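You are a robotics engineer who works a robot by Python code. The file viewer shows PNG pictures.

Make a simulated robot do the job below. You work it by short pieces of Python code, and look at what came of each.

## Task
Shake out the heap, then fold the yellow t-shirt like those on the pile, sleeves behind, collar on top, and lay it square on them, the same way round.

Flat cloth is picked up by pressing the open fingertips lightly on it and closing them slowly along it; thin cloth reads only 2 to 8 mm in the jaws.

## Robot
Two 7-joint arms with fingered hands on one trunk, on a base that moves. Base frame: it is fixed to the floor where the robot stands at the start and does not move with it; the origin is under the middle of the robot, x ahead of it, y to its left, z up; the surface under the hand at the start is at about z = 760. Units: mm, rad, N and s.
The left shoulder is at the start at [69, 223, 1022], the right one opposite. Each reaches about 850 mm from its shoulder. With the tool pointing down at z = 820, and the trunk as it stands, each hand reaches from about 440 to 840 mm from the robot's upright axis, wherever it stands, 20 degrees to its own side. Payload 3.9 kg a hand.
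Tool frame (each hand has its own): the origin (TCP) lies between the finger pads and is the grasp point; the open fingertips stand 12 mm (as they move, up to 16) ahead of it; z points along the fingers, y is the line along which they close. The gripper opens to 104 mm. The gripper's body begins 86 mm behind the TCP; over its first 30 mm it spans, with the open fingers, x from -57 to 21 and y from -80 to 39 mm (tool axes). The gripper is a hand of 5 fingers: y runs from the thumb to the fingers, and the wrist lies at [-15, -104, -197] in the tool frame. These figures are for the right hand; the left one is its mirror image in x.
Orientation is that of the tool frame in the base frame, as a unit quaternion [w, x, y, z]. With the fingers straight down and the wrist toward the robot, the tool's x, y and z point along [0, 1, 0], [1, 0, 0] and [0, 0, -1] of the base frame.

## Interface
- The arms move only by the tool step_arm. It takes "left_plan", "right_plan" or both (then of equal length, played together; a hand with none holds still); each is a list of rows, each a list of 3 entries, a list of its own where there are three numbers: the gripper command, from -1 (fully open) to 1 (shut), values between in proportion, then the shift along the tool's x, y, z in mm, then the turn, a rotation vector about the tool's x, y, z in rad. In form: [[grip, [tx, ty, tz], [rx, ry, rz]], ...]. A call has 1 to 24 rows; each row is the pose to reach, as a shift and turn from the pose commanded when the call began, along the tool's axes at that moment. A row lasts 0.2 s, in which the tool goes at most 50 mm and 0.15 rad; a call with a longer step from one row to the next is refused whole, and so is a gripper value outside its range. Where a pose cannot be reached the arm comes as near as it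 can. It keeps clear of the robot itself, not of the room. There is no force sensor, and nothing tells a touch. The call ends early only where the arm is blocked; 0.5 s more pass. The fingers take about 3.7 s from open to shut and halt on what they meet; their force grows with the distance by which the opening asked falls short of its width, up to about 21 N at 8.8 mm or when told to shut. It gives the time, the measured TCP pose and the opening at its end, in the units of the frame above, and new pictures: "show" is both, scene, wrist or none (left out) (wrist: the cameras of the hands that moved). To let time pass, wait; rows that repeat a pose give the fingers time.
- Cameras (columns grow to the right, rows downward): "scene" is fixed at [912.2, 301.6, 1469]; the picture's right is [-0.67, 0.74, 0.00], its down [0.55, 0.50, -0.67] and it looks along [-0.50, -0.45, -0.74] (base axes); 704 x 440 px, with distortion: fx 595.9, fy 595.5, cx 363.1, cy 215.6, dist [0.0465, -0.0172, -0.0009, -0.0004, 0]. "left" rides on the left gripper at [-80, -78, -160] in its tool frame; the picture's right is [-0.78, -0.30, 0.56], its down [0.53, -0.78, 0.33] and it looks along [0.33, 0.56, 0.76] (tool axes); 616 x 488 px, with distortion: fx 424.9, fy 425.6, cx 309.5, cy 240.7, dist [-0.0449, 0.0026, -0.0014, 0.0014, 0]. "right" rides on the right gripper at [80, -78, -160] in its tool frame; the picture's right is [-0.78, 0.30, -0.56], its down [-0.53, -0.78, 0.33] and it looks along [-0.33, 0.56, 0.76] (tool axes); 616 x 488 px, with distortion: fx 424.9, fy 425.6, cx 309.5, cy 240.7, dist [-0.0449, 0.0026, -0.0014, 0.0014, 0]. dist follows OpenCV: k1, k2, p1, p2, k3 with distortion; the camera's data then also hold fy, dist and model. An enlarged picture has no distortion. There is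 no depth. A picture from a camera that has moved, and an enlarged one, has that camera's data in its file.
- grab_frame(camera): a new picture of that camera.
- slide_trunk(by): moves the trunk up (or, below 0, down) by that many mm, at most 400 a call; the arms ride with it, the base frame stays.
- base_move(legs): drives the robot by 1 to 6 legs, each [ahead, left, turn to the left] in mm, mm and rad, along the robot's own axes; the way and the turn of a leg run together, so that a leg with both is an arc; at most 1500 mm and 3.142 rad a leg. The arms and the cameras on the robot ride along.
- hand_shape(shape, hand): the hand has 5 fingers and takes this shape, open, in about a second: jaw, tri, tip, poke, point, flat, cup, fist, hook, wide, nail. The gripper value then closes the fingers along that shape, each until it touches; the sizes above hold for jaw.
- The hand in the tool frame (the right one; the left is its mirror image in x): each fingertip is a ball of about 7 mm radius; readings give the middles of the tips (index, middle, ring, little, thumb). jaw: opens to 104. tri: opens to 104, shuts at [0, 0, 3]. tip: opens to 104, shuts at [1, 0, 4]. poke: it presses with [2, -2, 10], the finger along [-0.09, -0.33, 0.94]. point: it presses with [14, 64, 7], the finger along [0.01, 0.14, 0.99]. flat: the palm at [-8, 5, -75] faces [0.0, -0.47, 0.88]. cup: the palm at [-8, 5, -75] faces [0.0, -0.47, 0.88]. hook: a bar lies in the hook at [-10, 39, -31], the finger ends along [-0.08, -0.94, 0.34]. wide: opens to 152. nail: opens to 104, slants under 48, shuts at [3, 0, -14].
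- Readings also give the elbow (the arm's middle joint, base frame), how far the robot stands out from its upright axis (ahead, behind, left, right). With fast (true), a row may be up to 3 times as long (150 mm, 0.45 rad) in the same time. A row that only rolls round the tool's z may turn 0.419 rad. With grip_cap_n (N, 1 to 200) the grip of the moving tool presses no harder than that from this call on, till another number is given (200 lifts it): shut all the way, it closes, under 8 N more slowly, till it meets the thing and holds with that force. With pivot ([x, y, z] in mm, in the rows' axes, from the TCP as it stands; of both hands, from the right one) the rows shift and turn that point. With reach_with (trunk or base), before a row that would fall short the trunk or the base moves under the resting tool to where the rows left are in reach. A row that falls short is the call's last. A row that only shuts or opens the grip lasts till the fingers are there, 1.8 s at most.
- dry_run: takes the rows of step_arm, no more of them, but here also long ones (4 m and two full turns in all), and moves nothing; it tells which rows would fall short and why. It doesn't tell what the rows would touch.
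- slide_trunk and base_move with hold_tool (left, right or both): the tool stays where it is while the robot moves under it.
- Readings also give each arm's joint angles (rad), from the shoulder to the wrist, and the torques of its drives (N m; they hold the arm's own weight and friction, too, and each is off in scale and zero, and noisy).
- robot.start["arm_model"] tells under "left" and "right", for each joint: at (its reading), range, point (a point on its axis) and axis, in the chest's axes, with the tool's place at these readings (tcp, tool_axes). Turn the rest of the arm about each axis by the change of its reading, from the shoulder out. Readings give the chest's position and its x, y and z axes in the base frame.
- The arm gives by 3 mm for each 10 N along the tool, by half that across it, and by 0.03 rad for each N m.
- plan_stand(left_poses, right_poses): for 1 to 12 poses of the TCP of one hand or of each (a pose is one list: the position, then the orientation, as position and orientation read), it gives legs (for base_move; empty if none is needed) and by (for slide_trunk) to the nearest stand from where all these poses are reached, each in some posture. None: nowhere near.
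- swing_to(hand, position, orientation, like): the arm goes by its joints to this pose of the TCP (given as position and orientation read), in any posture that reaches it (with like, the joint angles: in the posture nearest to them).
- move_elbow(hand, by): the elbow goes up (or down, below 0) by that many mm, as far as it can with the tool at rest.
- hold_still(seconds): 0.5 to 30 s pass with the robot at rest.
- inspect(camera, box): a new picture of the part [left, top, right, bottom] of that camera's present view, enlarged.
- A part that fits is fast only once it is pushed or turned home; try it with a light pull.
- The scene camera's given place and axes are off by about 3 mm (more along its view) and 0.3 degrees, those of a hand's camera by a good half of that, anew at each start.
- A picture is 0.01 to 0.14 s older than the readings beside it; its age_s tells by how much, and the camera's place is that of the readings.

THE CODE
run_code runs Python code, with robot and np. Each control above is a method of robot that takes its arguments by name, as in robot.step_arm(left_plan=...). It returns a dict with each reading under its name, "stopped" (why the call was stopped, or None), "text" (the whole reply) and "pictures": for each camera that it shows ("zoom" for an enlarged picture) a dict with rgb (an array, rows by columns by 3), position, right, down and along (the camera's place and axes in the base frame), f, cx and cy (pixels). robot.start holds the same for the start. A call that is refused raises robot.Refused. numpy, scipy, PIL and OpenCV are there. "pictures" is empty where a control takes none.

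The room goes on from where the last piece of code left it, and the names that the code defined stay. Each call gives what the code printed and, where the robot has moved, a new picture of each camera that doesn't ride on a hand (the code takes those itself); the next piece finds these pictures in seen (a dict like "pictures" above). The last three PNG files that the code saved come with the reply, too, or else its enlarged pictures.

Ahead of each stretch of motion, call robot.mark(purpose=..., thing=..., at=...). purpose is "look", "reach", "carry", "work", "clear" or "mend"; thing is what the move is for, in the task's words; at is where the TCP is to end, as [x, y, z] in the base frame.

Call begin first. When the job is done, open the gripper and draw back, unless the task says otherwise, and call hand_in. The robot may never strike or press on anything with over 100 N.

Request:
begin()

```text
The code runs in /workdir/runs/start0.
clock: 0.0
left_position: [564.3, 215.9, 1043.0]
left_orientation: [0.0, 0.708, 0.706, 0.0]
left_width: 103.7
left_shape: jaw
left_fingertips: [[-6.3, 57.5, 2.9], [11.5, 59.2, 3.2], [27.6, 59.9, -0.1], [43.4, 56.5, -18.9], [0.9, -58.2, 1.7]]
left_joint angles: [1.681, 0.586, -0.649, 1.702, 0.965, -2.014, 0.684]
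left_joint torques: [16.93, -0.79, 5.07, 1.57, -0.51, 0.63, 0.01]
left_elbow: [349.0, 394.0, 1011.0]
right_position: [541.9, -181.0, 1057.3]
right_orientation: [-0.001, 0.707, 0.707, -0.001]
right_width: 103.7
right_shape: jaw
right_fingertips: [[6.2, 58.7, 2.3], [-10.6, 59.2, 3.7], [-28.4, 59.4, -0.2], [-42.6, 57.3, -18.9], [0.0, -58.3, 2.0]]
right_joint angles: [1.901, 0.656, -0.944, 1.751, -1.944, 1.902, -2.243]
right_joint torques: [14.87, -1.21, 4.17, -1.06, -0.69, -0.44, 0.15]
right_elbow: [335.0, -410.0, 1067.0]
trunk travel left (down, up): [-150.0, 241.0]
robot x, y, heading: [-4.3, 0.1, 0.001]
stands out: [640.0, 430.0, 470.0, 490.0]
chest position: [32.5, -0.0, 1029.6]
chest axes: [[0.978, 0.0, -0.2085], [0.0, 1.0, 0.0], [0.2085, 0.0, 0.978]]
at 0 s; pictures: scene
```

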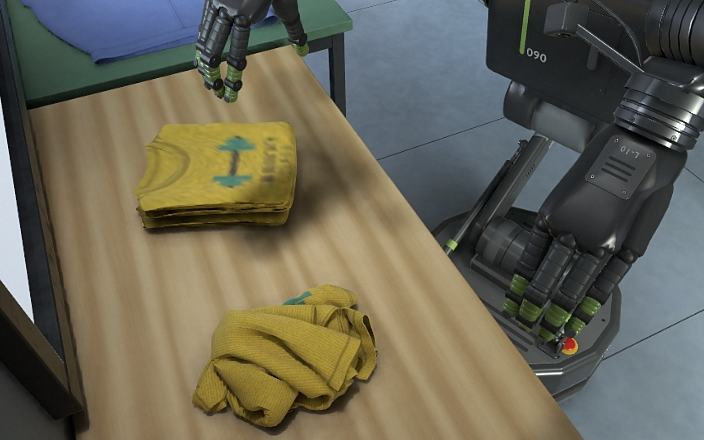

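```python
import numpy as np, cv2
from PIL import Image
print(robot.start.keys())
print(robot.start['arm_model'])
print([m for m in dir(robot) if not m.startswith('_')])
P={}
for c in ['scene','left','right']:
    r=robot.grab_frame(camera=c)
    p=r['pictures'][c]; P[c]=p
    print({k:v for k,v in p.items() if k!='rgb'})
    Image.fromarray(p['rgb']).resize((p['rgb'].shape[1]*2,p['rgb'].shape[0]*2),Image.LANCZOS).save(f'{c}.png')
```

```text
dict_keys(['stopped', 'text', 'clock', 'left_position', 'left_orientation', 'left_width', 'left_shape', 'left_fingertips', 'left_joint angles', 'left_joint torques', 'left_elbow', 'right_position', 'right_orientation', 'right_width', 'right_shape', 'right_fingertips', 'right_joint angles', 'right_joint torques', 'right_elbow', 'trunk travel left (down, up)', 'robot x, y, heading', 'stands out', 'chest position', 'chest axes', 'pictures', 'arm_model'])
{'left': {'at': [1.68058, 0.58556, -0.64926, 1.7017, 0.96569, -2.01394, 0.68365], 'range': [[-1.15192, 2.96706], [-0.40143, 2.56563], [-2.56563, 2.56563], [0.03491, 2.51327], [-2.86234, 2.86234], [-2.00713, 2.00713], [-3.00197, 3.00197]], 'point': [[37.1, 153.5, 0.2], [37.1, 223.0, 0.2], [118.4, 277.3, 9.4], [313.2, 394.0, 47.5], [343.1, 348.3, 129.8], [370.3, 230.8, 296.3], [411.9, 230.7, 260.4]], 'axis': [[0.0, -1.0, 0.0], [-0.1123, 0.0, 0.9937], [-0.8281, -0.5527, -0.0936], [0.5053, -0.6638, -0.5514], [-0.1325, 0.5717, -0.8097], [-0.4138, -0.7742, -0.4789], [-0.7569, 0.0002, 0.6536]], 'slides': [False, False, False, False, False, False, False], 'tcp': [514.0, 215.8, 125.6], 'tool_axes': [[0.0013, 1.0, 0.0012], [0.9775, -0.0015, 0.2111], [0.2111, 0.0009, -0.9775]]}, 'right': {'at': [1.90031, 0.65677, -0.94492, 1.74987, -1.94377, 1.90206, -2.24188], 'range': [[-1.15192, 2.96706], [-0.40143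, 2.56563], [-2.56563, 2.56563], [0.03491, 2.51327], [-2.86234, 2.86234], [-2.00713, 2.00713], [-3.00197, 3.00197]], 'point': [[37.1, -153.6, 0.2], [37.1, -223.1, 0.2], [110.6, -283.1, 25.6], [287.9, -410.3, 99.1], [317.0, -348.4, 170.4], [345.6, -196.1, 305.7], [387.2, -196.1, 269.7]], 'axis': [[0.0, -1.0, 0.0], [0.3263, 0.0, -0.9453], [0.7486, -0.6106, 0.2584], [-0.6025, -0.4639, 0.6494], [0.1389, 0.7403, 0.6578], [-0.5124, 0.6221, -0.592], [0.7562, 0.0001, -0.6544]], 'slides': [False, False, False, False, False, False, False], 'tcp': [489.1, -181.1, 134.8], 'tool_axes': [[0.0001, 1.0, 0.0003], [0.9777, -0.0002, 0.2101], [0.2101, 0.0003, -0.9777]]}}
['Refused', 'start']
{'position': array([ 912.2,  301.6, 1469. ]), 'right': array([-0.6694,  0.7429,  0.    ]), 'down': array([ 0.551 ,  0.4965, -0.6708]), 'along': array([-0.4983, -0.449 , -0.7417]), 'f': 595.9, 'cx': 363.1, 'cy': 215.6, 'fy': 595.5, 'dist': array([ 0.0465, -0.0172, -0.0009, -0.0004,  0.    ]), 'model': 'radial', 'age_s': 0.12}
{'position': array([ 486.9,  134.7, 1202.1]), 'right': array([-0.2963, -0.7748, -0.5585]), 'down': array([-0.7754,  0.5366, -0.3331]), 'along': array([ 0.5577,  0.3343, -0.7598]), 'f': 424.9, 'cx': 309.5, 'cy': 240.7, 'fy': 425.6, 'dist': array([-0.0449,  0.0026, -0.0014,  0.0014,  0.    ]), 'model': 'radial', 'age_s': 0.114}
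{'position': array([ 464.4, -101. , 1217.3]), 'right': array([ 0.2954, -0.7765,  0.5565]), 'down': array([-0.7766, -0.5345, -0.3335]), 'along': array([ 0.5565, -0.3337, -0.7609]), 'f': 424.9, 'cx': 309.5, 'cy': 240.7, 'fy': 425.6, 'dist': array([-0.0449,  0.0026, -0.0014,  0.0014,  0.    ]), 'model': 'radial', 'age_s': 0.112}
at 0 s; pictures: scene.png, left.png, right.png
```

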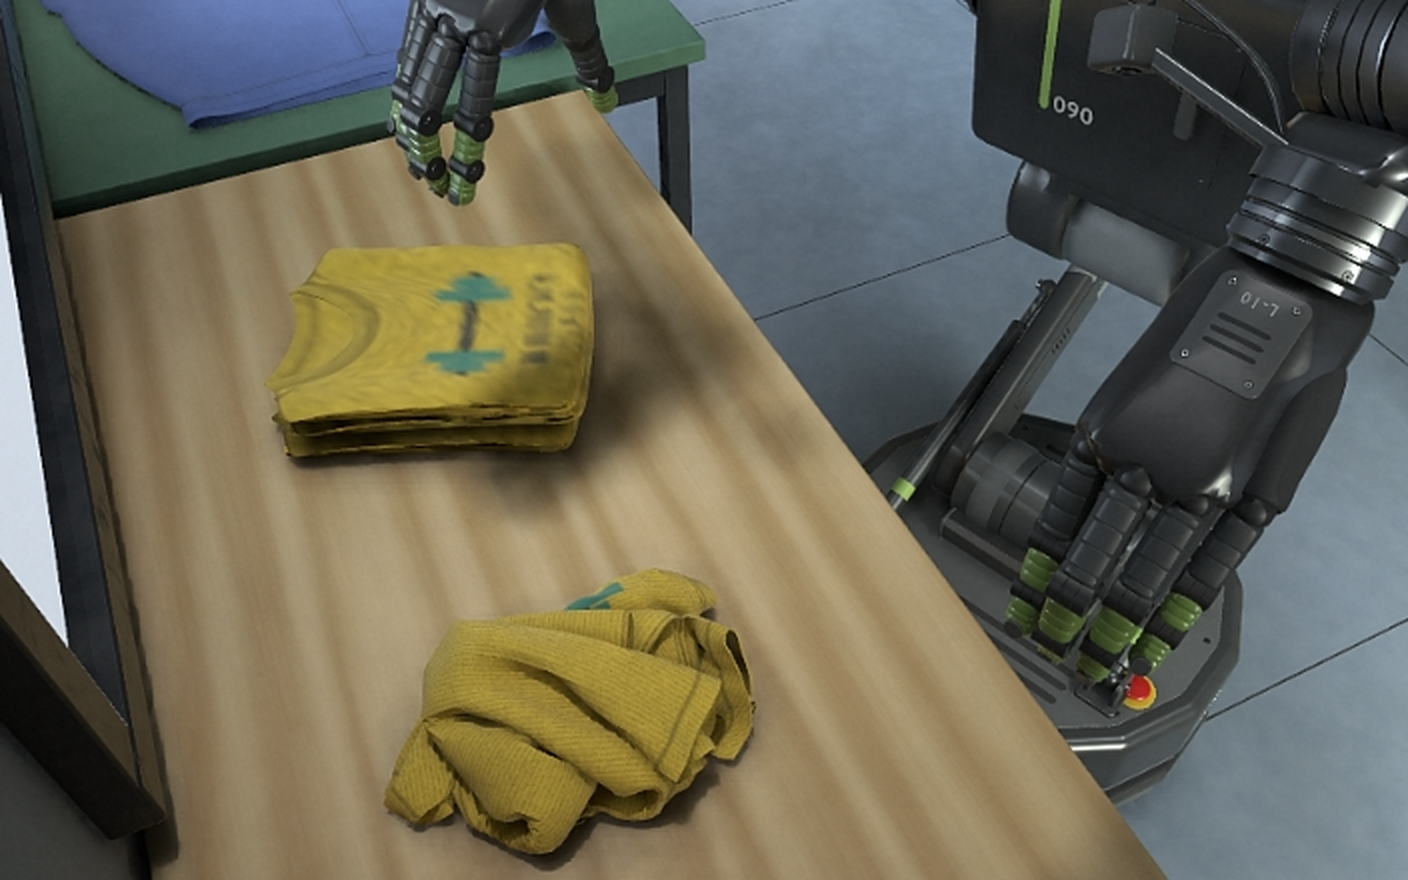

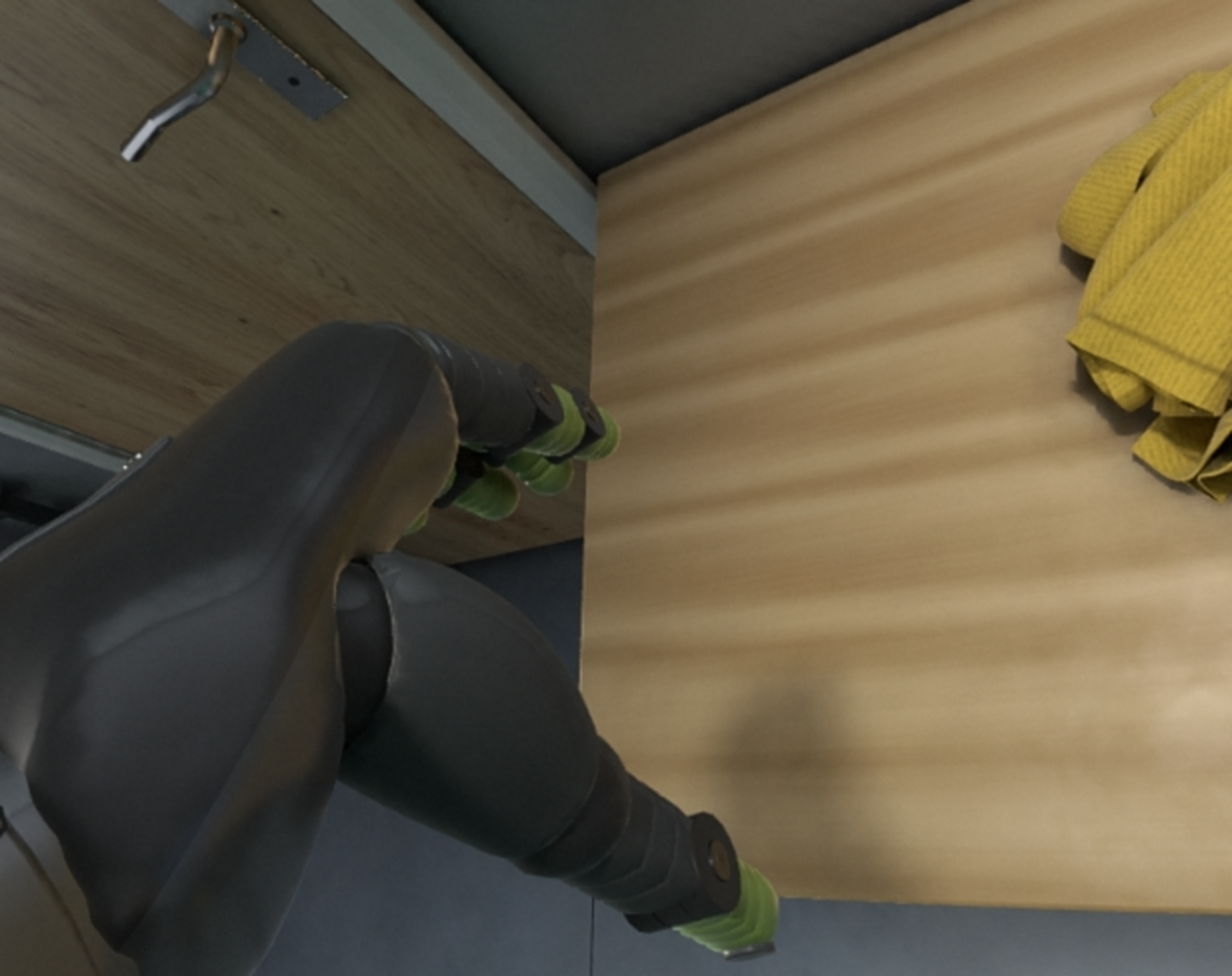

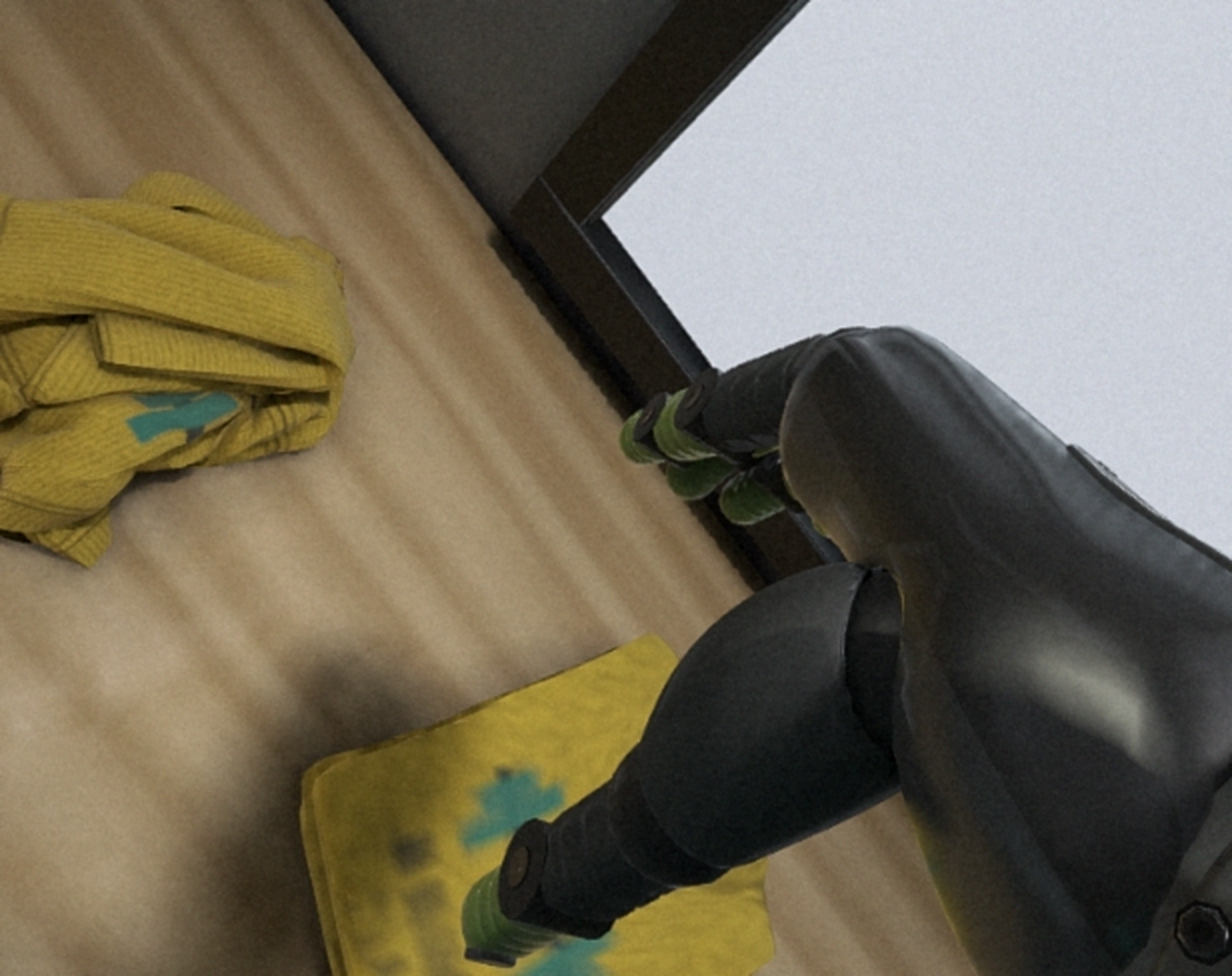

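```python
def K(p): return np.array([[p['f'],0,p['cx']],[0,p.get('fy',p['f']),p['cy']],[0,0,1.]])
def Rm(p): return np.array([p['right'],p['down'],p['along']],float)
def dist(p): return np.array(p.get('dist',np.zeros(5)),float) if p.get('dist') is not None else np.zeros(5)
def ray(p,u,v):
    x=cv2.undistortPoints(np.array([[[u,v]]],float),K(p),dist(p))[0,0]
    d=Rm(p).T@np.array([x[0],x[1],1.]); return d/np.linalg.norm(d)
def onz(p,u,v,z=760):
    d=ray(p,u,v); o=np.array(p['position'],float); return o+d*(z-o[2])/d[2]
def proj(p,X):
    X=np.atleast_2d(np.array(X,float)); c=(X-np.array(p['position']))@Rm(p).T
    x=c[:,0]/c[:,2]; y=c[:,1]/c[:,2]; k=dist(p); r2=x*x+y*y
    f=1+k[0]*r2+k[1]*r2**2+k[4]*r2**3
    xd=x*f+2*k[2]*x*y+k[3]*(r2+2*x*x); yd=y*f+k[2]*(r2+2*y*y)+2*k[3]*x*y
    Km=K(p); out=np.stack([Km[0,0]*xd+Km[0,2],Km[1,1]*yd+Km[1,2]],1)
    out[(c[:,2]<=0)|(r2>3)]=-1e4
    return out
def tri(obs):
    A=np.zeros((3,3));b=np.zeros(3)
    for p,u,v in obs:
        d=ray(p,u,v);M=np.eye(3)-np.outer(d,d);A+=M;b+=M@np.array(p['position'])
    X=np.linalg.solve(A,b)
    return X,[np.linalg.norm(np.cross(X-np.array(p['position']),ray(p,u,v))) for p,u,v in obs]
def ortho(p,z=760,xr=(300,1000),yr=(-600,650),s=1.0,grid=True,name=None):
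    # image up = +x, left = +y
    xs=np.arange(xr[1],xr[0],-1/s); ys=np.arange(yr[1],yr[0],-1/s)
    Y,X=np.meshgrid(ys,xs)
    uv=proj(p,np.stack([X.ravel(),Y.ravel(),np.full(X.size,z)],1)).reshape(*X.shape,2).astype(np.float32)
    im=cv2.remap(p['rgb'],uv[...,0],uv[...,1],cv2.INTER_CUBIC)
    if grid:
        ov=im.copy()
        for x in range(int(np.ceil(xr[0]/50))*50,int(xr[1])+1,50):
            r=int((xr[1]-x)*s); cv2.line(ov,(0,r),(im.shape[1],r),(255,255,255),1)
        for y in range(int(np.ceil(yr[0]/50))*50,int(yr[1])+1,50):
            c=int((yr[1]-y)*s); cv2.line(ov,(c,0),(c,im.shape[0]),(255,255,255),1)
        im=cv2.addWeighted(im,0.8,ov,0.2,0)
        for x in range(int(np.ceil(xr[0]/50))*50,int(xr[1])+1,50):
            r=int((xr[1]-x)*s); cv2.putText(im,str(x),(2,r-2),0,0.4,(255,60,60),1)
        for y in range(int(np.ceil(yr[0]/50))*50,int(yr[1])+1,50):
            c=int((yr[1]-y)*s); cv2.putText(im,str(y),(c+2,12),0,0.4,(0,255,255),1)
    if name: Image.fromarray(im).save(name)
    return im
ortho(P['scene'],name='o1.png');ortho(P['left'],name='o2.png');ortho(P['right'],name='o3.png');
```

```text
at 0 s; pictures: o1.png, o2.png, o3.png
```

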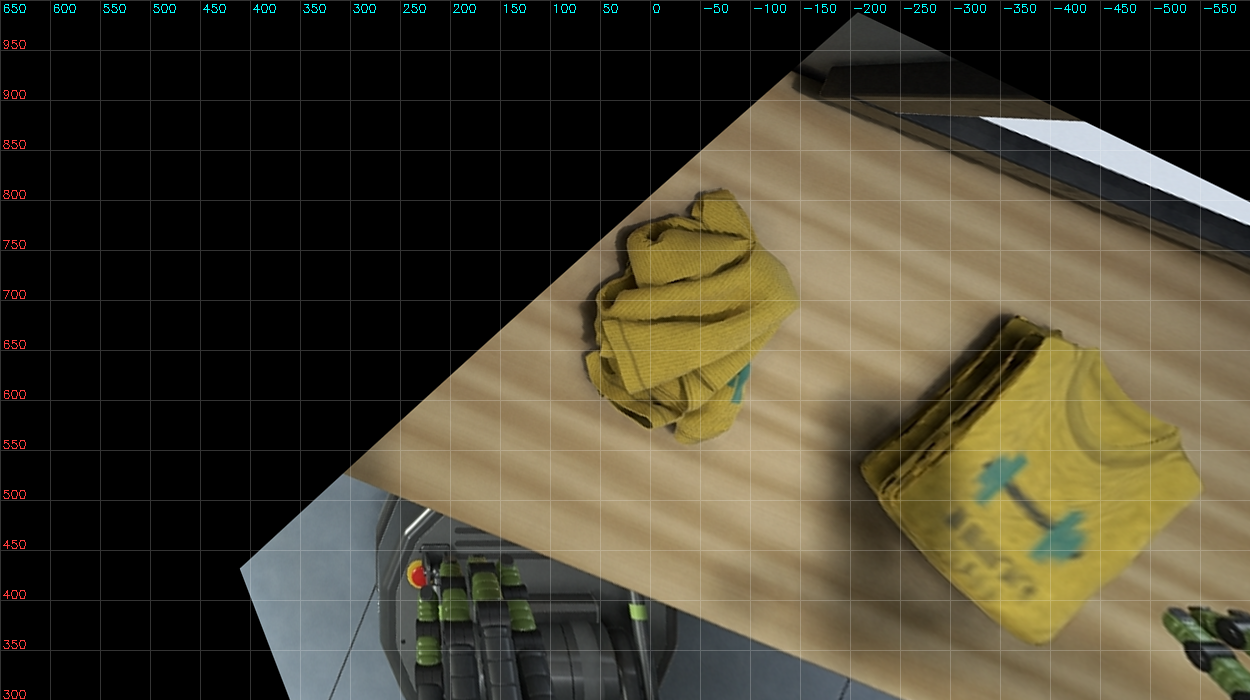

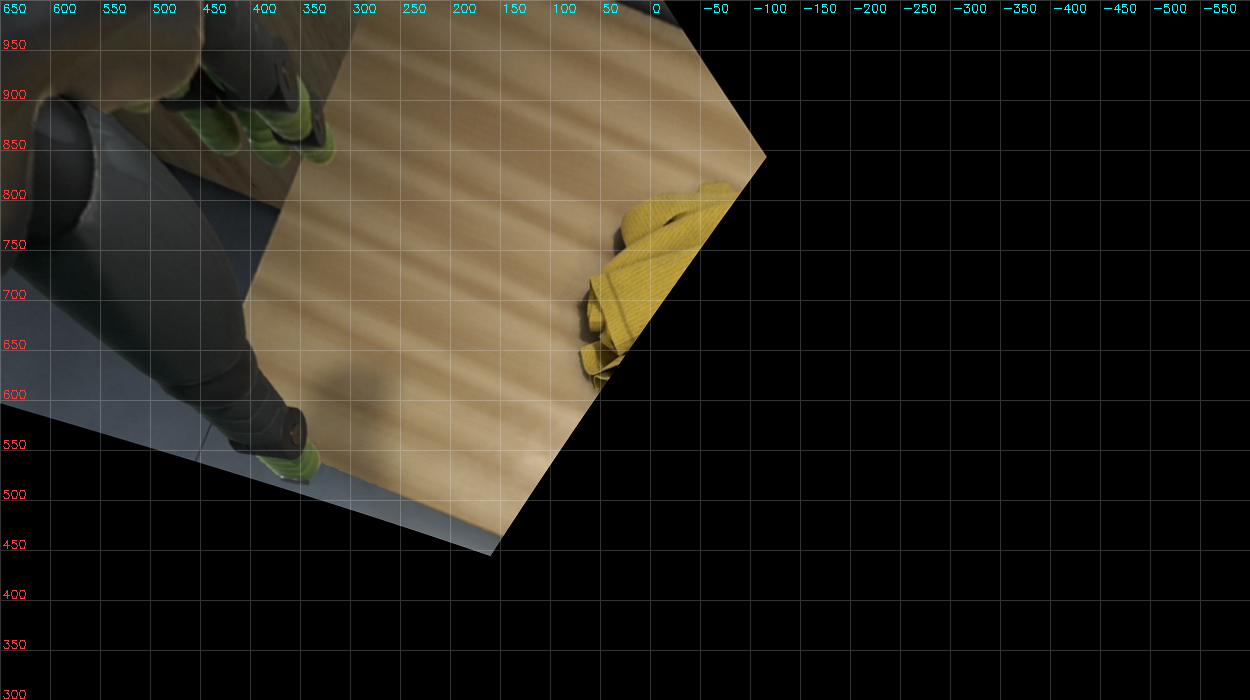

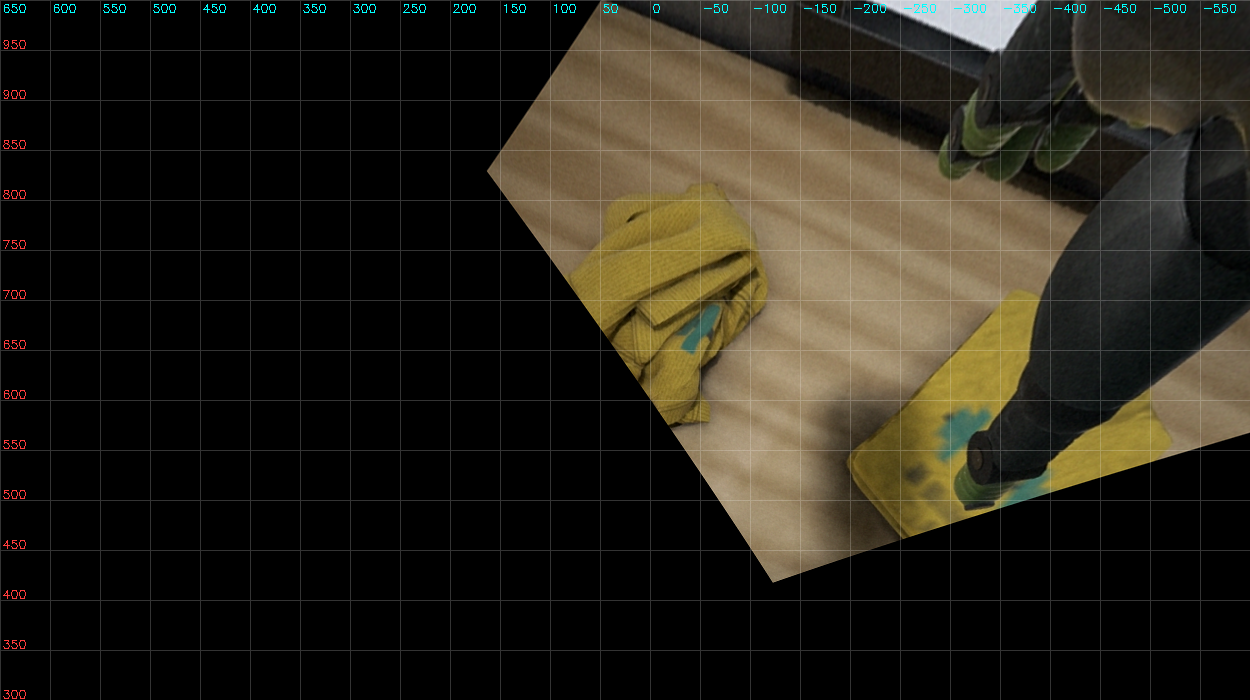

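```python
def zoom(cam,box,name):
    r=robot.inspect(camera=cam,box=list(box)); p=r['pictures']['zoom']; Image.fromarray(p['rgb']).save(name); return p
Zp=zoom('scene',[120,100,320,245],'z1.png')
Zh=zoom('scene',[180,270,400,440],'z2.png')
Zr=zoom('right',[0,70,220,300],'z3.png')
print(Zp['rgb'].shape,{k:v for k,v in Zp.items() if k!='rgb'})
```

```text
(442, 704, 3) {'position': array([ 912.2,  301.6, 1469. ]), 'right': array([-0.6694,  0.7429,  0.    ]), 'down': array([ 0.551 ,  0.4965, -0.6708]), 'along': array([-0.4983, -0.449 , -0.7417]), 'f': 1817.1, 'cx': 785.3, 'cy': 351.8, 'age_s': 0.12}
at 0 s; pictures: z1.png, z2.png, z3.png
```

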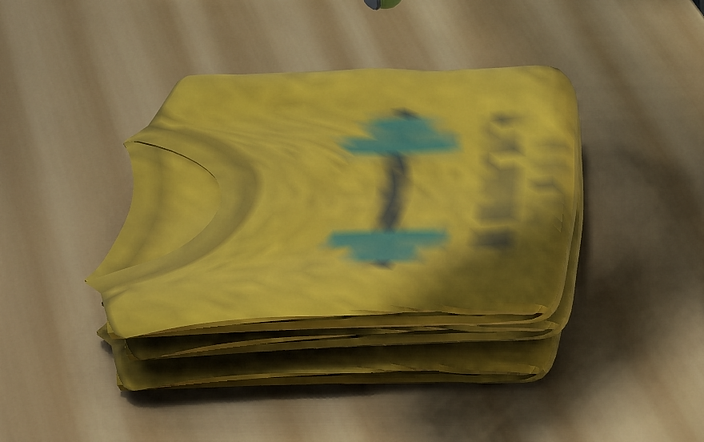

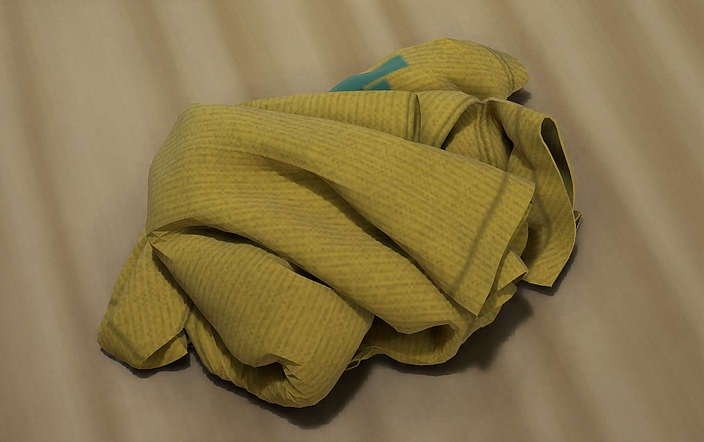

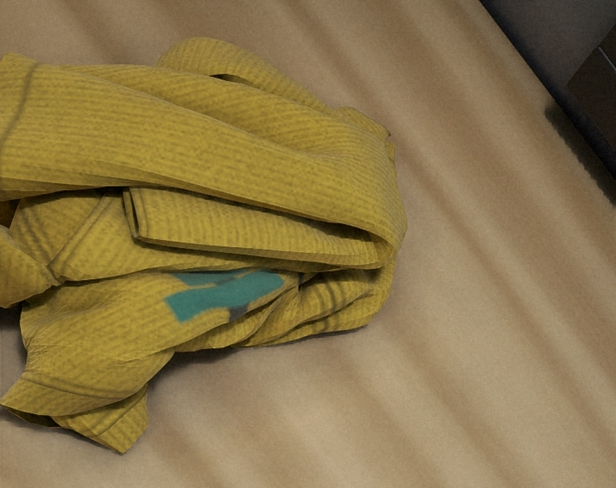

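```python
Za=zoom('scene',[125,175,225,240],'z1.png')
Zb=zoom('scene',[215,175,315,240],'z2.png')
Zc=zoom('left',[480,20,616,260],'z3.png')
S=P['scene'];L=P['left'];R=P['right']
print('front edge',onz(S,583/2,92/2),onz(S,1168/2,878/2),onz(L,1230/2,912/2),onz(L,790/2,897/2))
print('back edge',onz(S,57/2,218/2),onz(S,150/2,870/2),onz(L,598/2,178/2),onz(L,970/2,2/2))
print('left edge',onz(L,581/2,680/2))
print(tri([(S,430/2,358/2),(R,466/2,838/2)]))
print(tri([(S,575/2,410/2),(R,312/2,770/2)]))
print(tri([(S,289/2,421/2),(R,655/2,636/2)]))
```

```text
front edge [ 173.93285728 -570.43812293  760.        ] [526.36460371 307.38462806 760.        ] [463.97563085 147.78026873 760.        ] [535.13531304 323.02433001 760.        ]
back edge [ 656.42187501 -775.8212015   760.        ] [ 927.33554187 -146.21200434  760.        ] [1081.47264383  248.71139128  760.        ] [969.87289356 -29.91790859 760.        ]
left edge [698.74906983 403.85576287 760.        ]
(array([ 553.65520322, -299.44732508,  801.53105841]), [np.float64(27.92963986291772), np.float64(27.929639862917774)])
(array([ 533.01824451, -189.38022329,  816.85266419]), [np.float64(2.327959819549715), np.float64(2.3279598195495974)])
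(array([ 681.8298731 , -337.91152636,  815.01464636]), [np.float64(2.828116336398638), np.float64(2.8281163363986312)])
at 0 s; pictures: z1.png, z2.png, z3.png
```

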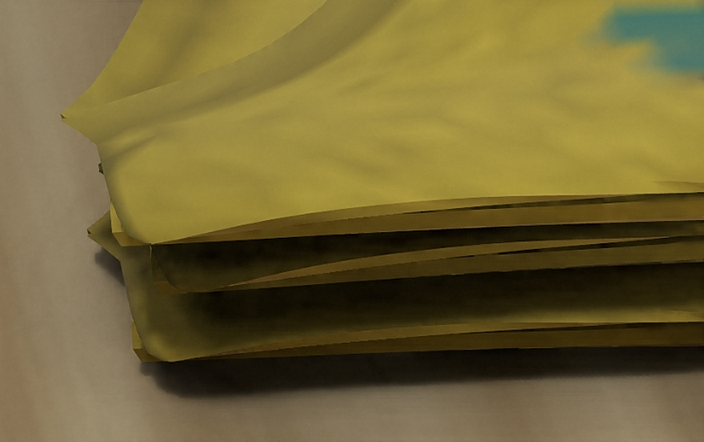

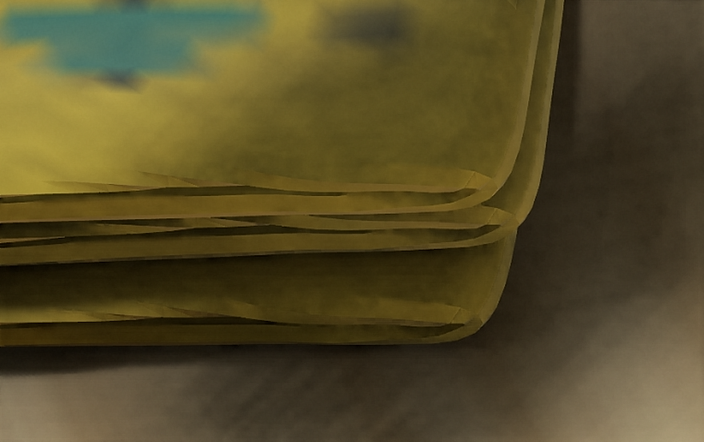

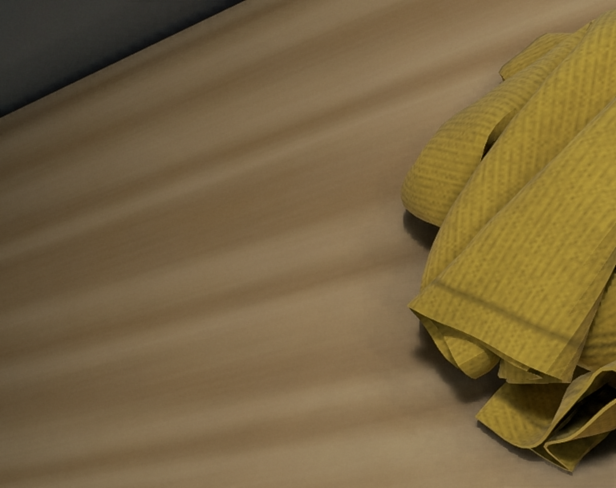

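```python
ortho(Zp,z=815,xr=(350,750),yr=(-560,-130),s=2,name='o1.png')
ortho(R,z=815,xr=(350,750),yr=(-560,-130),s=2,name='o2.png')
for n,(u,v) in dict(shL=(120,337),shR=(183,76),botR=(565,68),botL=(548,316),neckL=(87,281),neckR=(125,144)).items():
    print(n,onz(Zp,u,v,815).round(0))
```

```text
shL [ 683. -342.  815.]
shR [ 544. -486.  815.]
botR [ 396. -332.  815.]
botL [ 534. -197.  815.]
neckL [ 672. -387.  815.]
neckR [ 599. -461.  815.]
at 0 s; pictures: o1.png, o2.png
```

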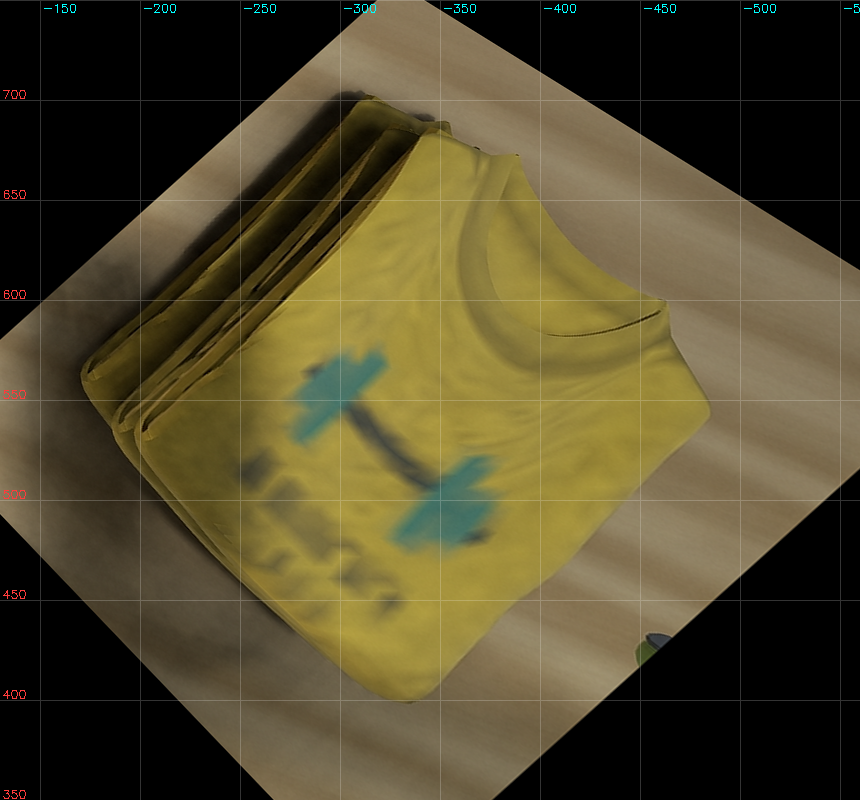

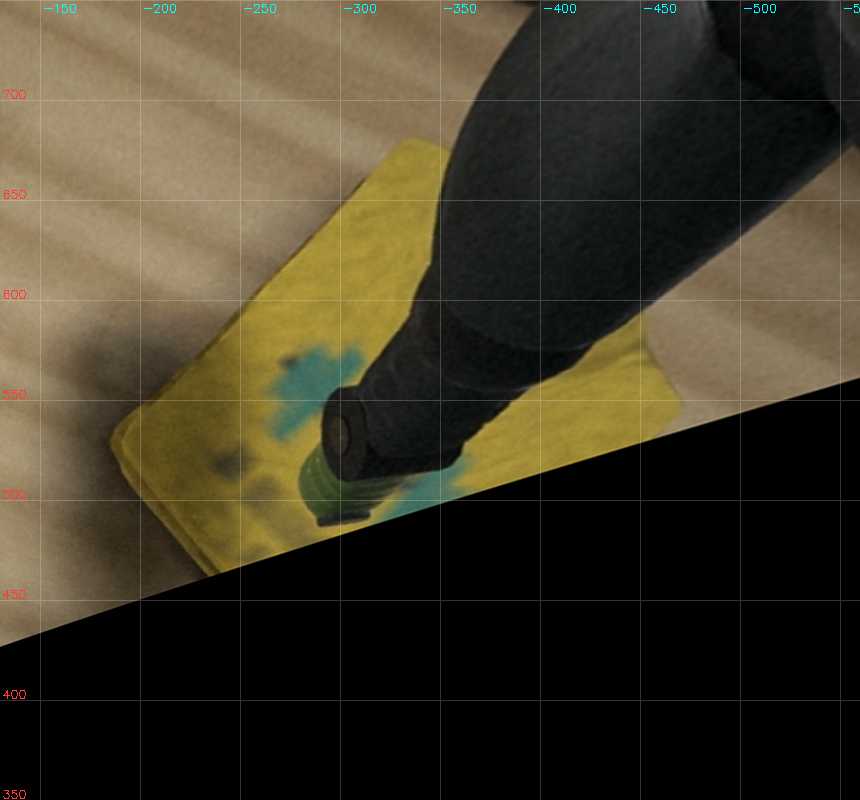

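```python
th=np.radians(-21.9); A=np.array([np.cos(th),np.sin(th),0]); B=np.array([-np.sin(th),np.cos(th),0]); Z=np.array([0,0,1.])
def ab(p): p=np.array(p,float); return np.array([p@A,p@B,p[2]]).round(1)
def W(a,b,z): return a*A+b*B+z*Z
print('door floor',ab(onz(L,583/2,540/2,0)),ab(onz(L,450/2,566/2,0)))
for bb in (700,750,800,850):
    d=ray(L,130/2,155/2);o=L['position'];print(bb,ab(o+d*(bb-o@B)/(d@B)))
Z1=zoom('scene',[300,280,390,400],'z1.png')
Z2=zoom('right',[0,130,110,290],'z2.png')
Z3=zoom('left',[525,150,616,260],'z3.png')
```

```text
door floor [ 922.2 1205.7    0. ] [ 927.5 1549.1    0. ]
700 [ 718.1  700.  1074.4]
750 [ 758.3  750.  1058.2]
800 [ 798.5  800.  1042. ]
850 [ 838.8  850.  1025.8]
at 0 s; pictures: z1.png, z2.png, z3.png
```

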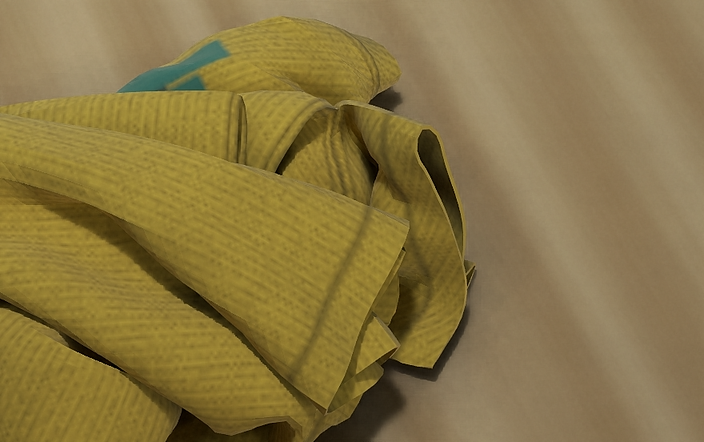

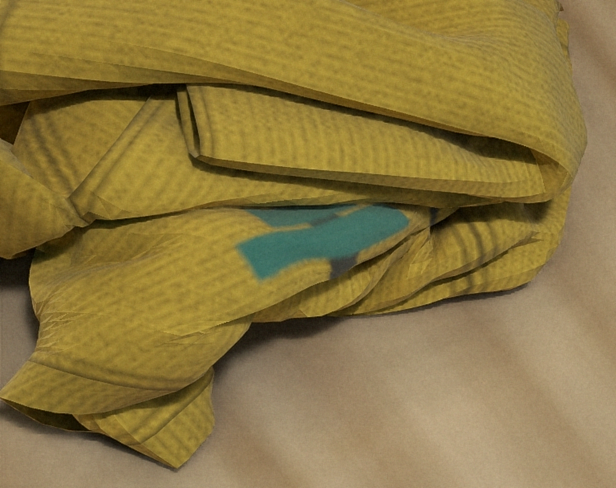

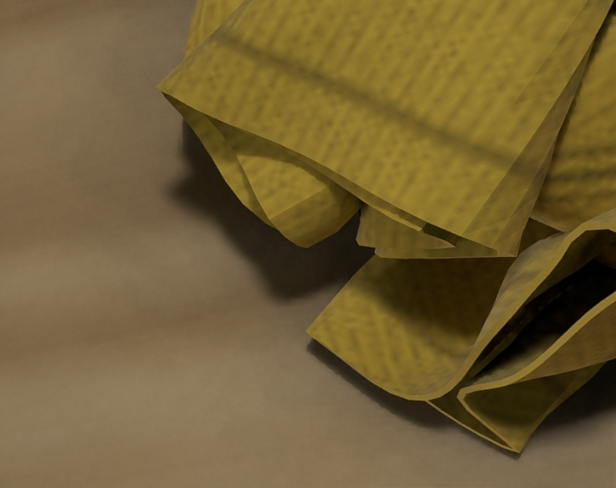

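```python
for o in ([(Z1,408,222),(Z3,518,255)],[(Z1,333,410),(Z3,160,90)],[(Z1,432,367),(Z3,307,331)],[(Z1,475,269),(Z3,520,451)],[(Z1,243,95),(Z2,198,155)],[(Z1,337,107),(Z2,78,222)]):
    X,e=tri(o);print(X.round(1),ab(X),np.round(e,1))
Z4=zoom('scene',[335,315,375,365],'z1.png')
Z5=zoom('left',[570,170,616,220],'z2.png')
Z6=zoom('right',[90,110,190,230],'z3.png')
```

```text
[627.1  40.5 807.4] [566.7 271.5 807.4] [0.6 0.6]
[694.7  69.  810.5] [618.9 323.2 810.5] [0.1 0.1]
[647.7  70.7 771.7] [574.6 307.2 771.7] [1.1 1.1]
[606.7  54.3 764.7] [542.7 276.7 764.7] [0.8 0.8]
[640.  -21.4 836.9] [601.8 218.8 836.9] [2. 2.]
[612.8  -5.3 815.6] [570.6 223.7 815.6] [1. 1.]
at 0 s; pictures: z1.png, z2.png, z3.png
```

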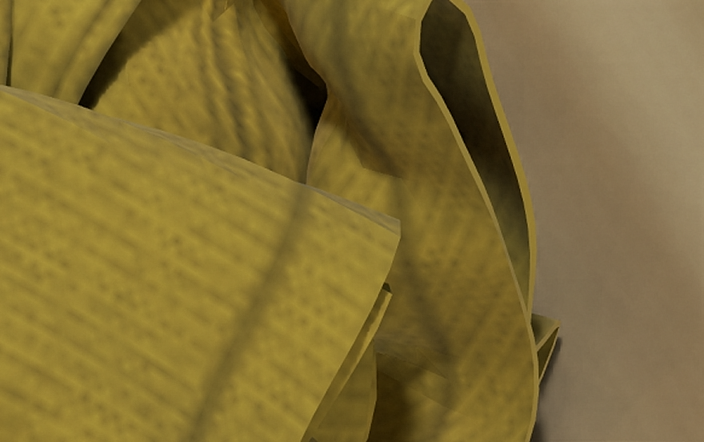

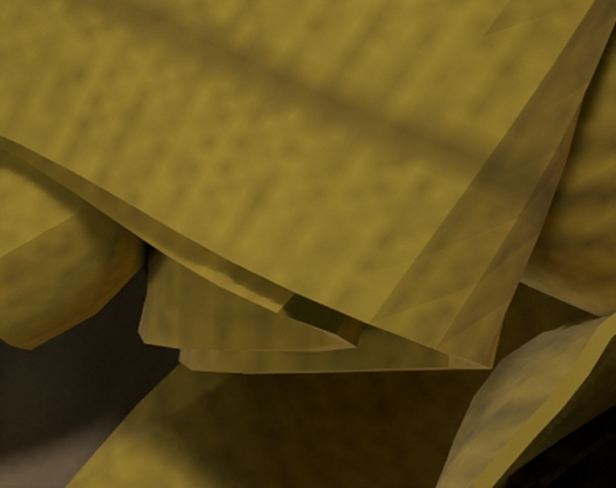

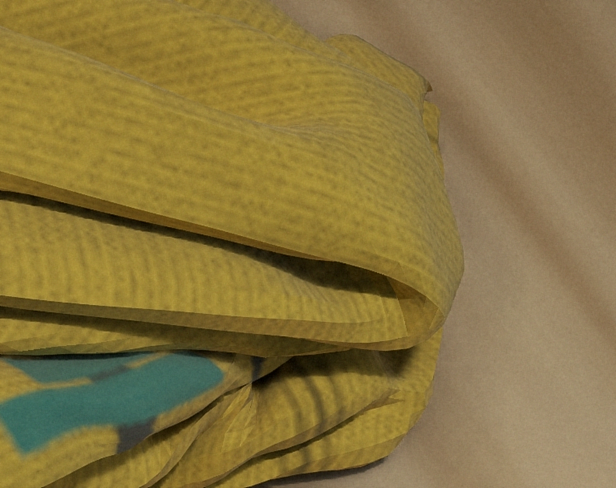

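```python
from scipy.spatial.transform import Rotation as Rot, Slerp
ST=dict(robot.start); CMD={}; GR={'left':-1.,'right':-1.}
def qR(q): return Rot.from_quat([q[1],q[2],q[3],q[0]]).as_matrix()
def Rq(R): q=Rot.from_matrix(R).as_quat(); return [q[3],q[0],q[1],q[2]]
def upd(r):
    for k,v in r.items():
        if k!='pictures': ST[k]=v
def sync(h=None):
    for s in ([h] if h else ['left','right']): CMD[s]=(np.array(ST[s+'_position'],float),qR(ST[s+'_orientation']))
sync()
R0=np.array([[0,1,0],[1,0,0],[0,0,-1.]])
def ori(yaw=0,tilt=0,roll=0):
    # table frame yaw (deg); tilt: fingers swing forward; roll: fingers swing to the left
    return Rot.from_euler('z',th+np.radians(yaw)).as_matrix()@Rot.from_euler('x',np.radians(roll)).as_matrix()@Rot.from_euler('y',-np.radians(tilt)).as_matrix()@R0
def g_of(w): return float(np.clip(1-w/52.,-1,1))
def status():
    x,y,hd=ST['robot x, y, heading']
    print('t',ST['clock'],'base',ab([x,y,0])[:2],round(np.degrees(hd-th),1),'trunk',ST['trunk travel left (down, up)'],'stopped',ST['stopped'])
    for s in ['left','right']:
        print(s,ab(ST[s+'_position']),'cmd',ab(CMD[s][0]),'w',ST[s+'_width'],'q',ST[s+'_joint angles'],'elb',ab(ST[s+'_elbow']))
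def base_to(a,b,hd,**kw):
    x,y,h=ST['robot x, y, heading']; t=W(a,b,0)[:2]-np.array([x,y]); d=th+np.radians(hd)-h
    t=np.array([[np.cos(h),np.sin(h)],[-np.sin(h),np.cos(h)]])@t
    V=np.eye(2) if abs(d)<1e-6 else np.array([[np.sin(d),-(1-np.cos(d))],[1-np.cos(d),np.sin(d)]])/d
    v=np.linalg.solve(V,t)
    r=robot.base_move(legs=[[float(v[0]),float(v[1]),float(d)]],**kw); upd(r); sync(); return r
def pics(cams=('scene','left','right'),save=True,k=2):
    out={}
    for c in cams:
        p=robot.grab_frame(camera=c)['pictures'][c]; out[c]=p
        if save: Image.fromarray(p['rgb']).resize((int(p['rgb'].shape[1]*k),int(p['rgb'].shape[0]*k)),Image.LANCZOS).save(f'{c}.png')
    return out
robot.mark(purpose='reach',thing='heap of yellow t-shirt',at=W(545,120,1057).round().tolist())
r=base_to(0,300,0); print(r['text']); status()
P1=pics(('left','right'))
```

```text
clock: 2.5
left_position: [720.9, 269.0, 1042.5]
left_orientation: [-0.001, 0.83, 0.558, 0.0]
left_width: 103.7
left_shape: jaw
left_fingertips: [[-6.3, 57.5, 2.9], [11.5, 59.2, 3.2], [27.6, 59.9, -0.1], [43.4, 56.5, -18.9], [0.9, -58.2, 1.7]]
left_joint angles: [1.681, 0.586, -0.649, 1.702, 0.967, -2.014, 0.684]
left_joint torques: [16.46, -0.52, 4.99, 2.24, -0.38, 0.64, 0.11]
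left_elbow: [588.0, 514.0, 1011.0]
right_position: [551.3, -90.5, 1057.1]
right_orientation: [-0.001, 0.829, 0.559, 0.0]
right_width: 103.7
right_shape: jaw
right_fingertips: [[6.2, 58.7, 2.3], [-10.6, 59.2, 3.7], [-28.4, 59.4, -0.2], [-42.6, 57.3, -18.9], [0.0, -58.3, 2.0]]
right_joint angles: [1.901, 0.656, -0.946, 1.749, -1.943, 1.902, -2.241]
right_joint torques: [15.3, -1.17, 4.23, -0.98, -0.67, -0.35, 0.17]
right_elbow: [273.0, -226.0, 1067.0]
trunk travel left (down, up): [-150.0, 241.0]
robot x, y, heading: [117.7, 284.1, -0.381]
stands out: [640.0, 430.0, 480.0, 490.0]
chest position: [147.1, 268.1, 1029.5]
chest axes: [[0.9065, -0.367, -0.2087], [0.3751, 0.927, -0.0007], [0.1937, -0.0777, 0.978]]
t 2.5 base [  3.2 307.5] 0.1 trunk [-150.0, 241.0] stopped None
left [ 568.5  518.5 1042.5] cmd [ 568.5  518.5 1042.5] w 103.7 q [1.681, 0.586, -0.649, 1.702, 0.967, -2.014, 0.684] elb [ 353.9  696.2 1011. ]
right [ 545.3  121.7 1057.1] cmd [ 545.3  121.7 1057.1] w 103.7 q [1.901, 0.656, -0.946, 1.749, -1.943, 1.902, -2.241] elb [ 337.6 -107.9 1067. ]
at 2 s; pictures: scene, left.png, right.png
```

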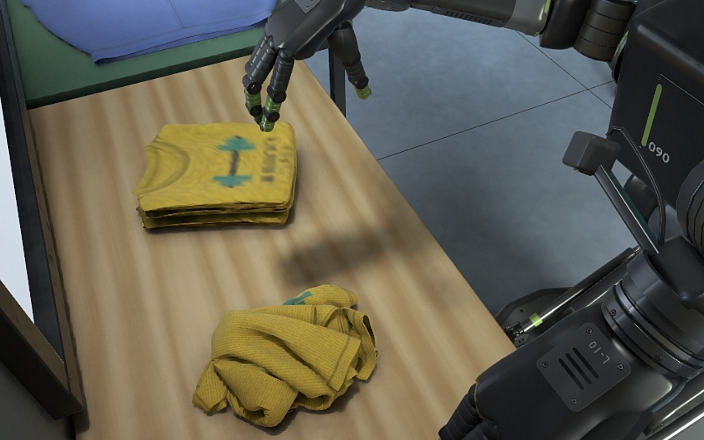

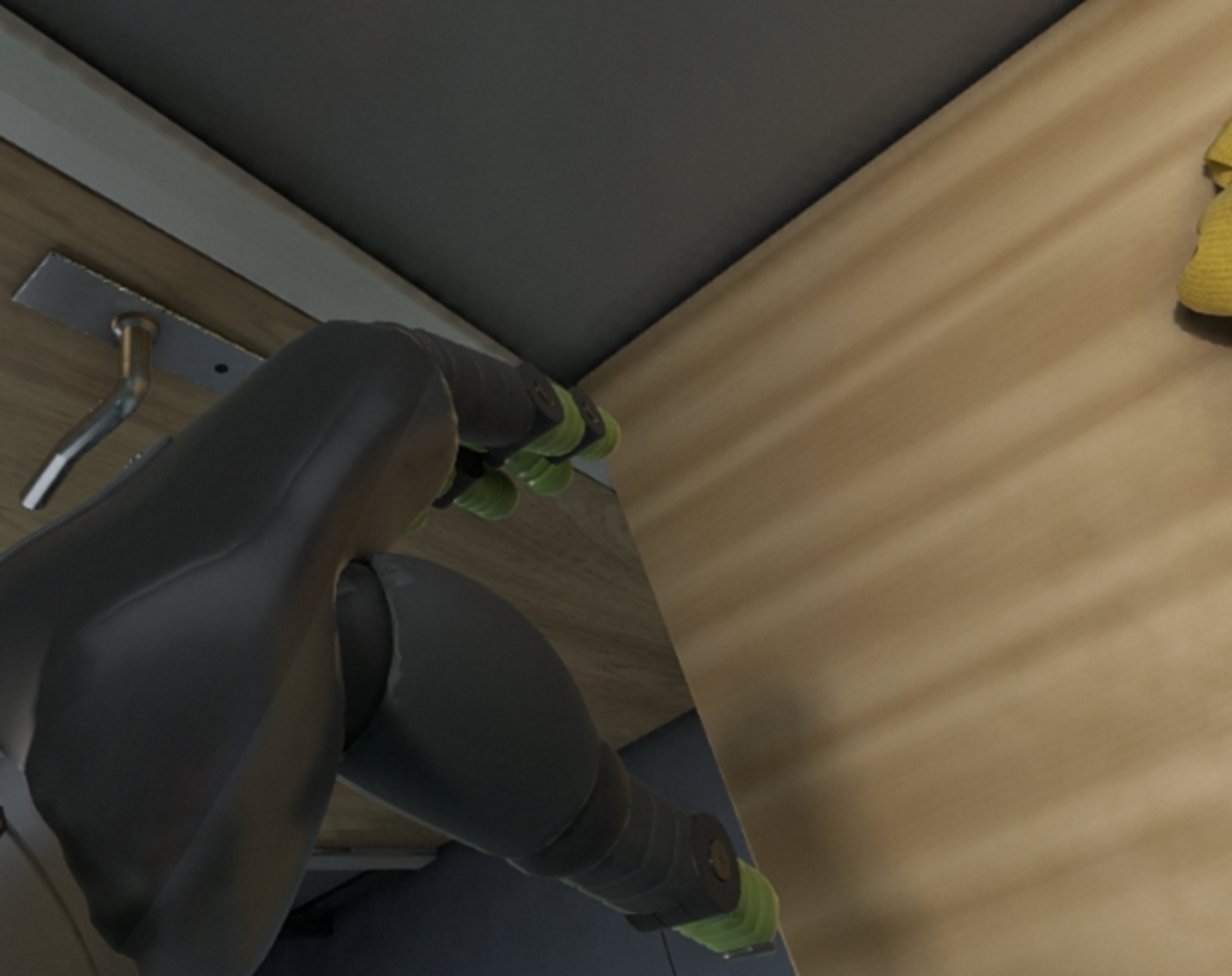

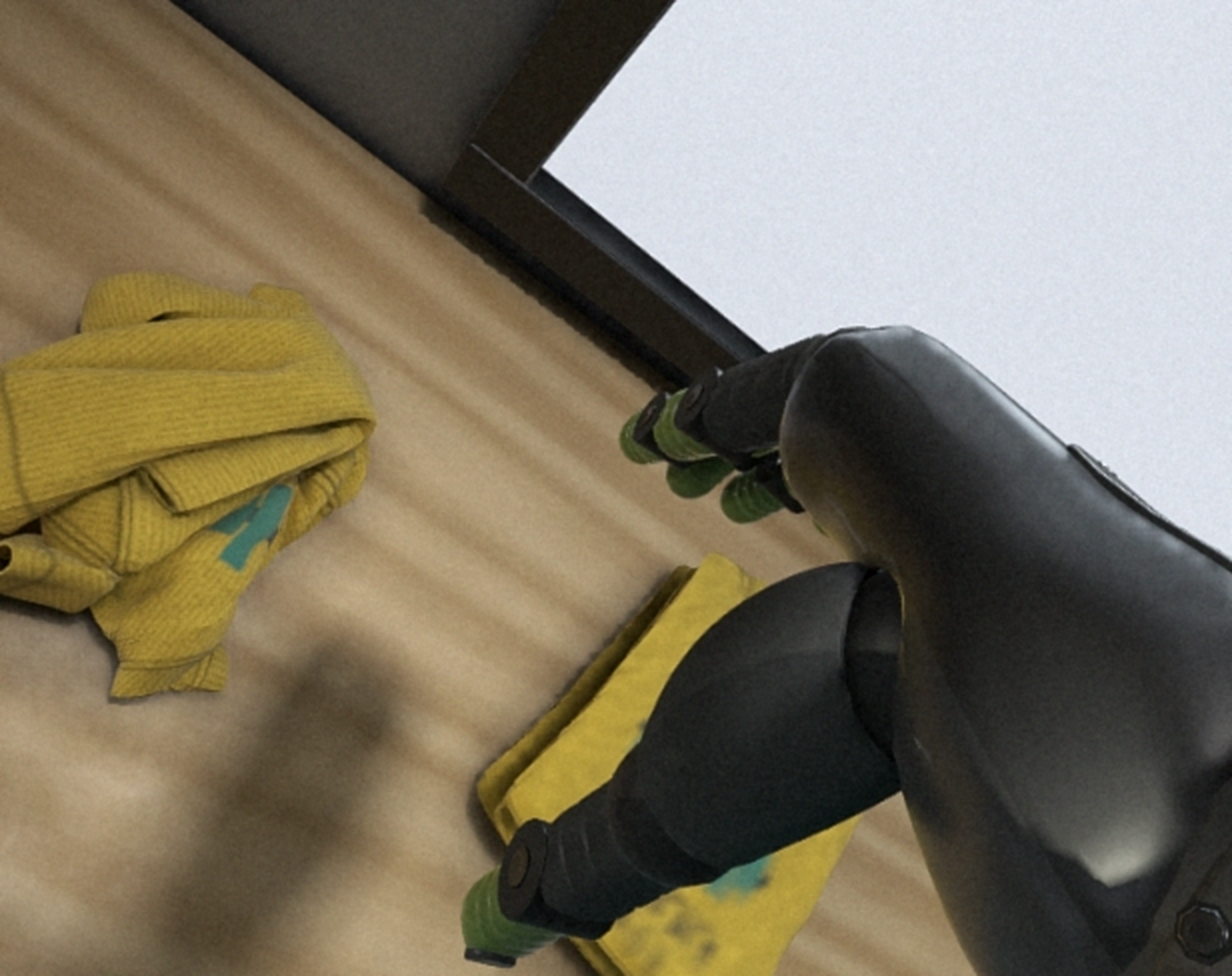

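```python
Y1=zoom('right',[0,120,200,360],'z1.png')
Y2=zoom('right',[0,215,130,355],'z2.png')
Y3=zoom('scene',[185,330,305,435],'z3.png')
```

```text
at 2 s; pictures: z1.png, z2.png, z3.png
```

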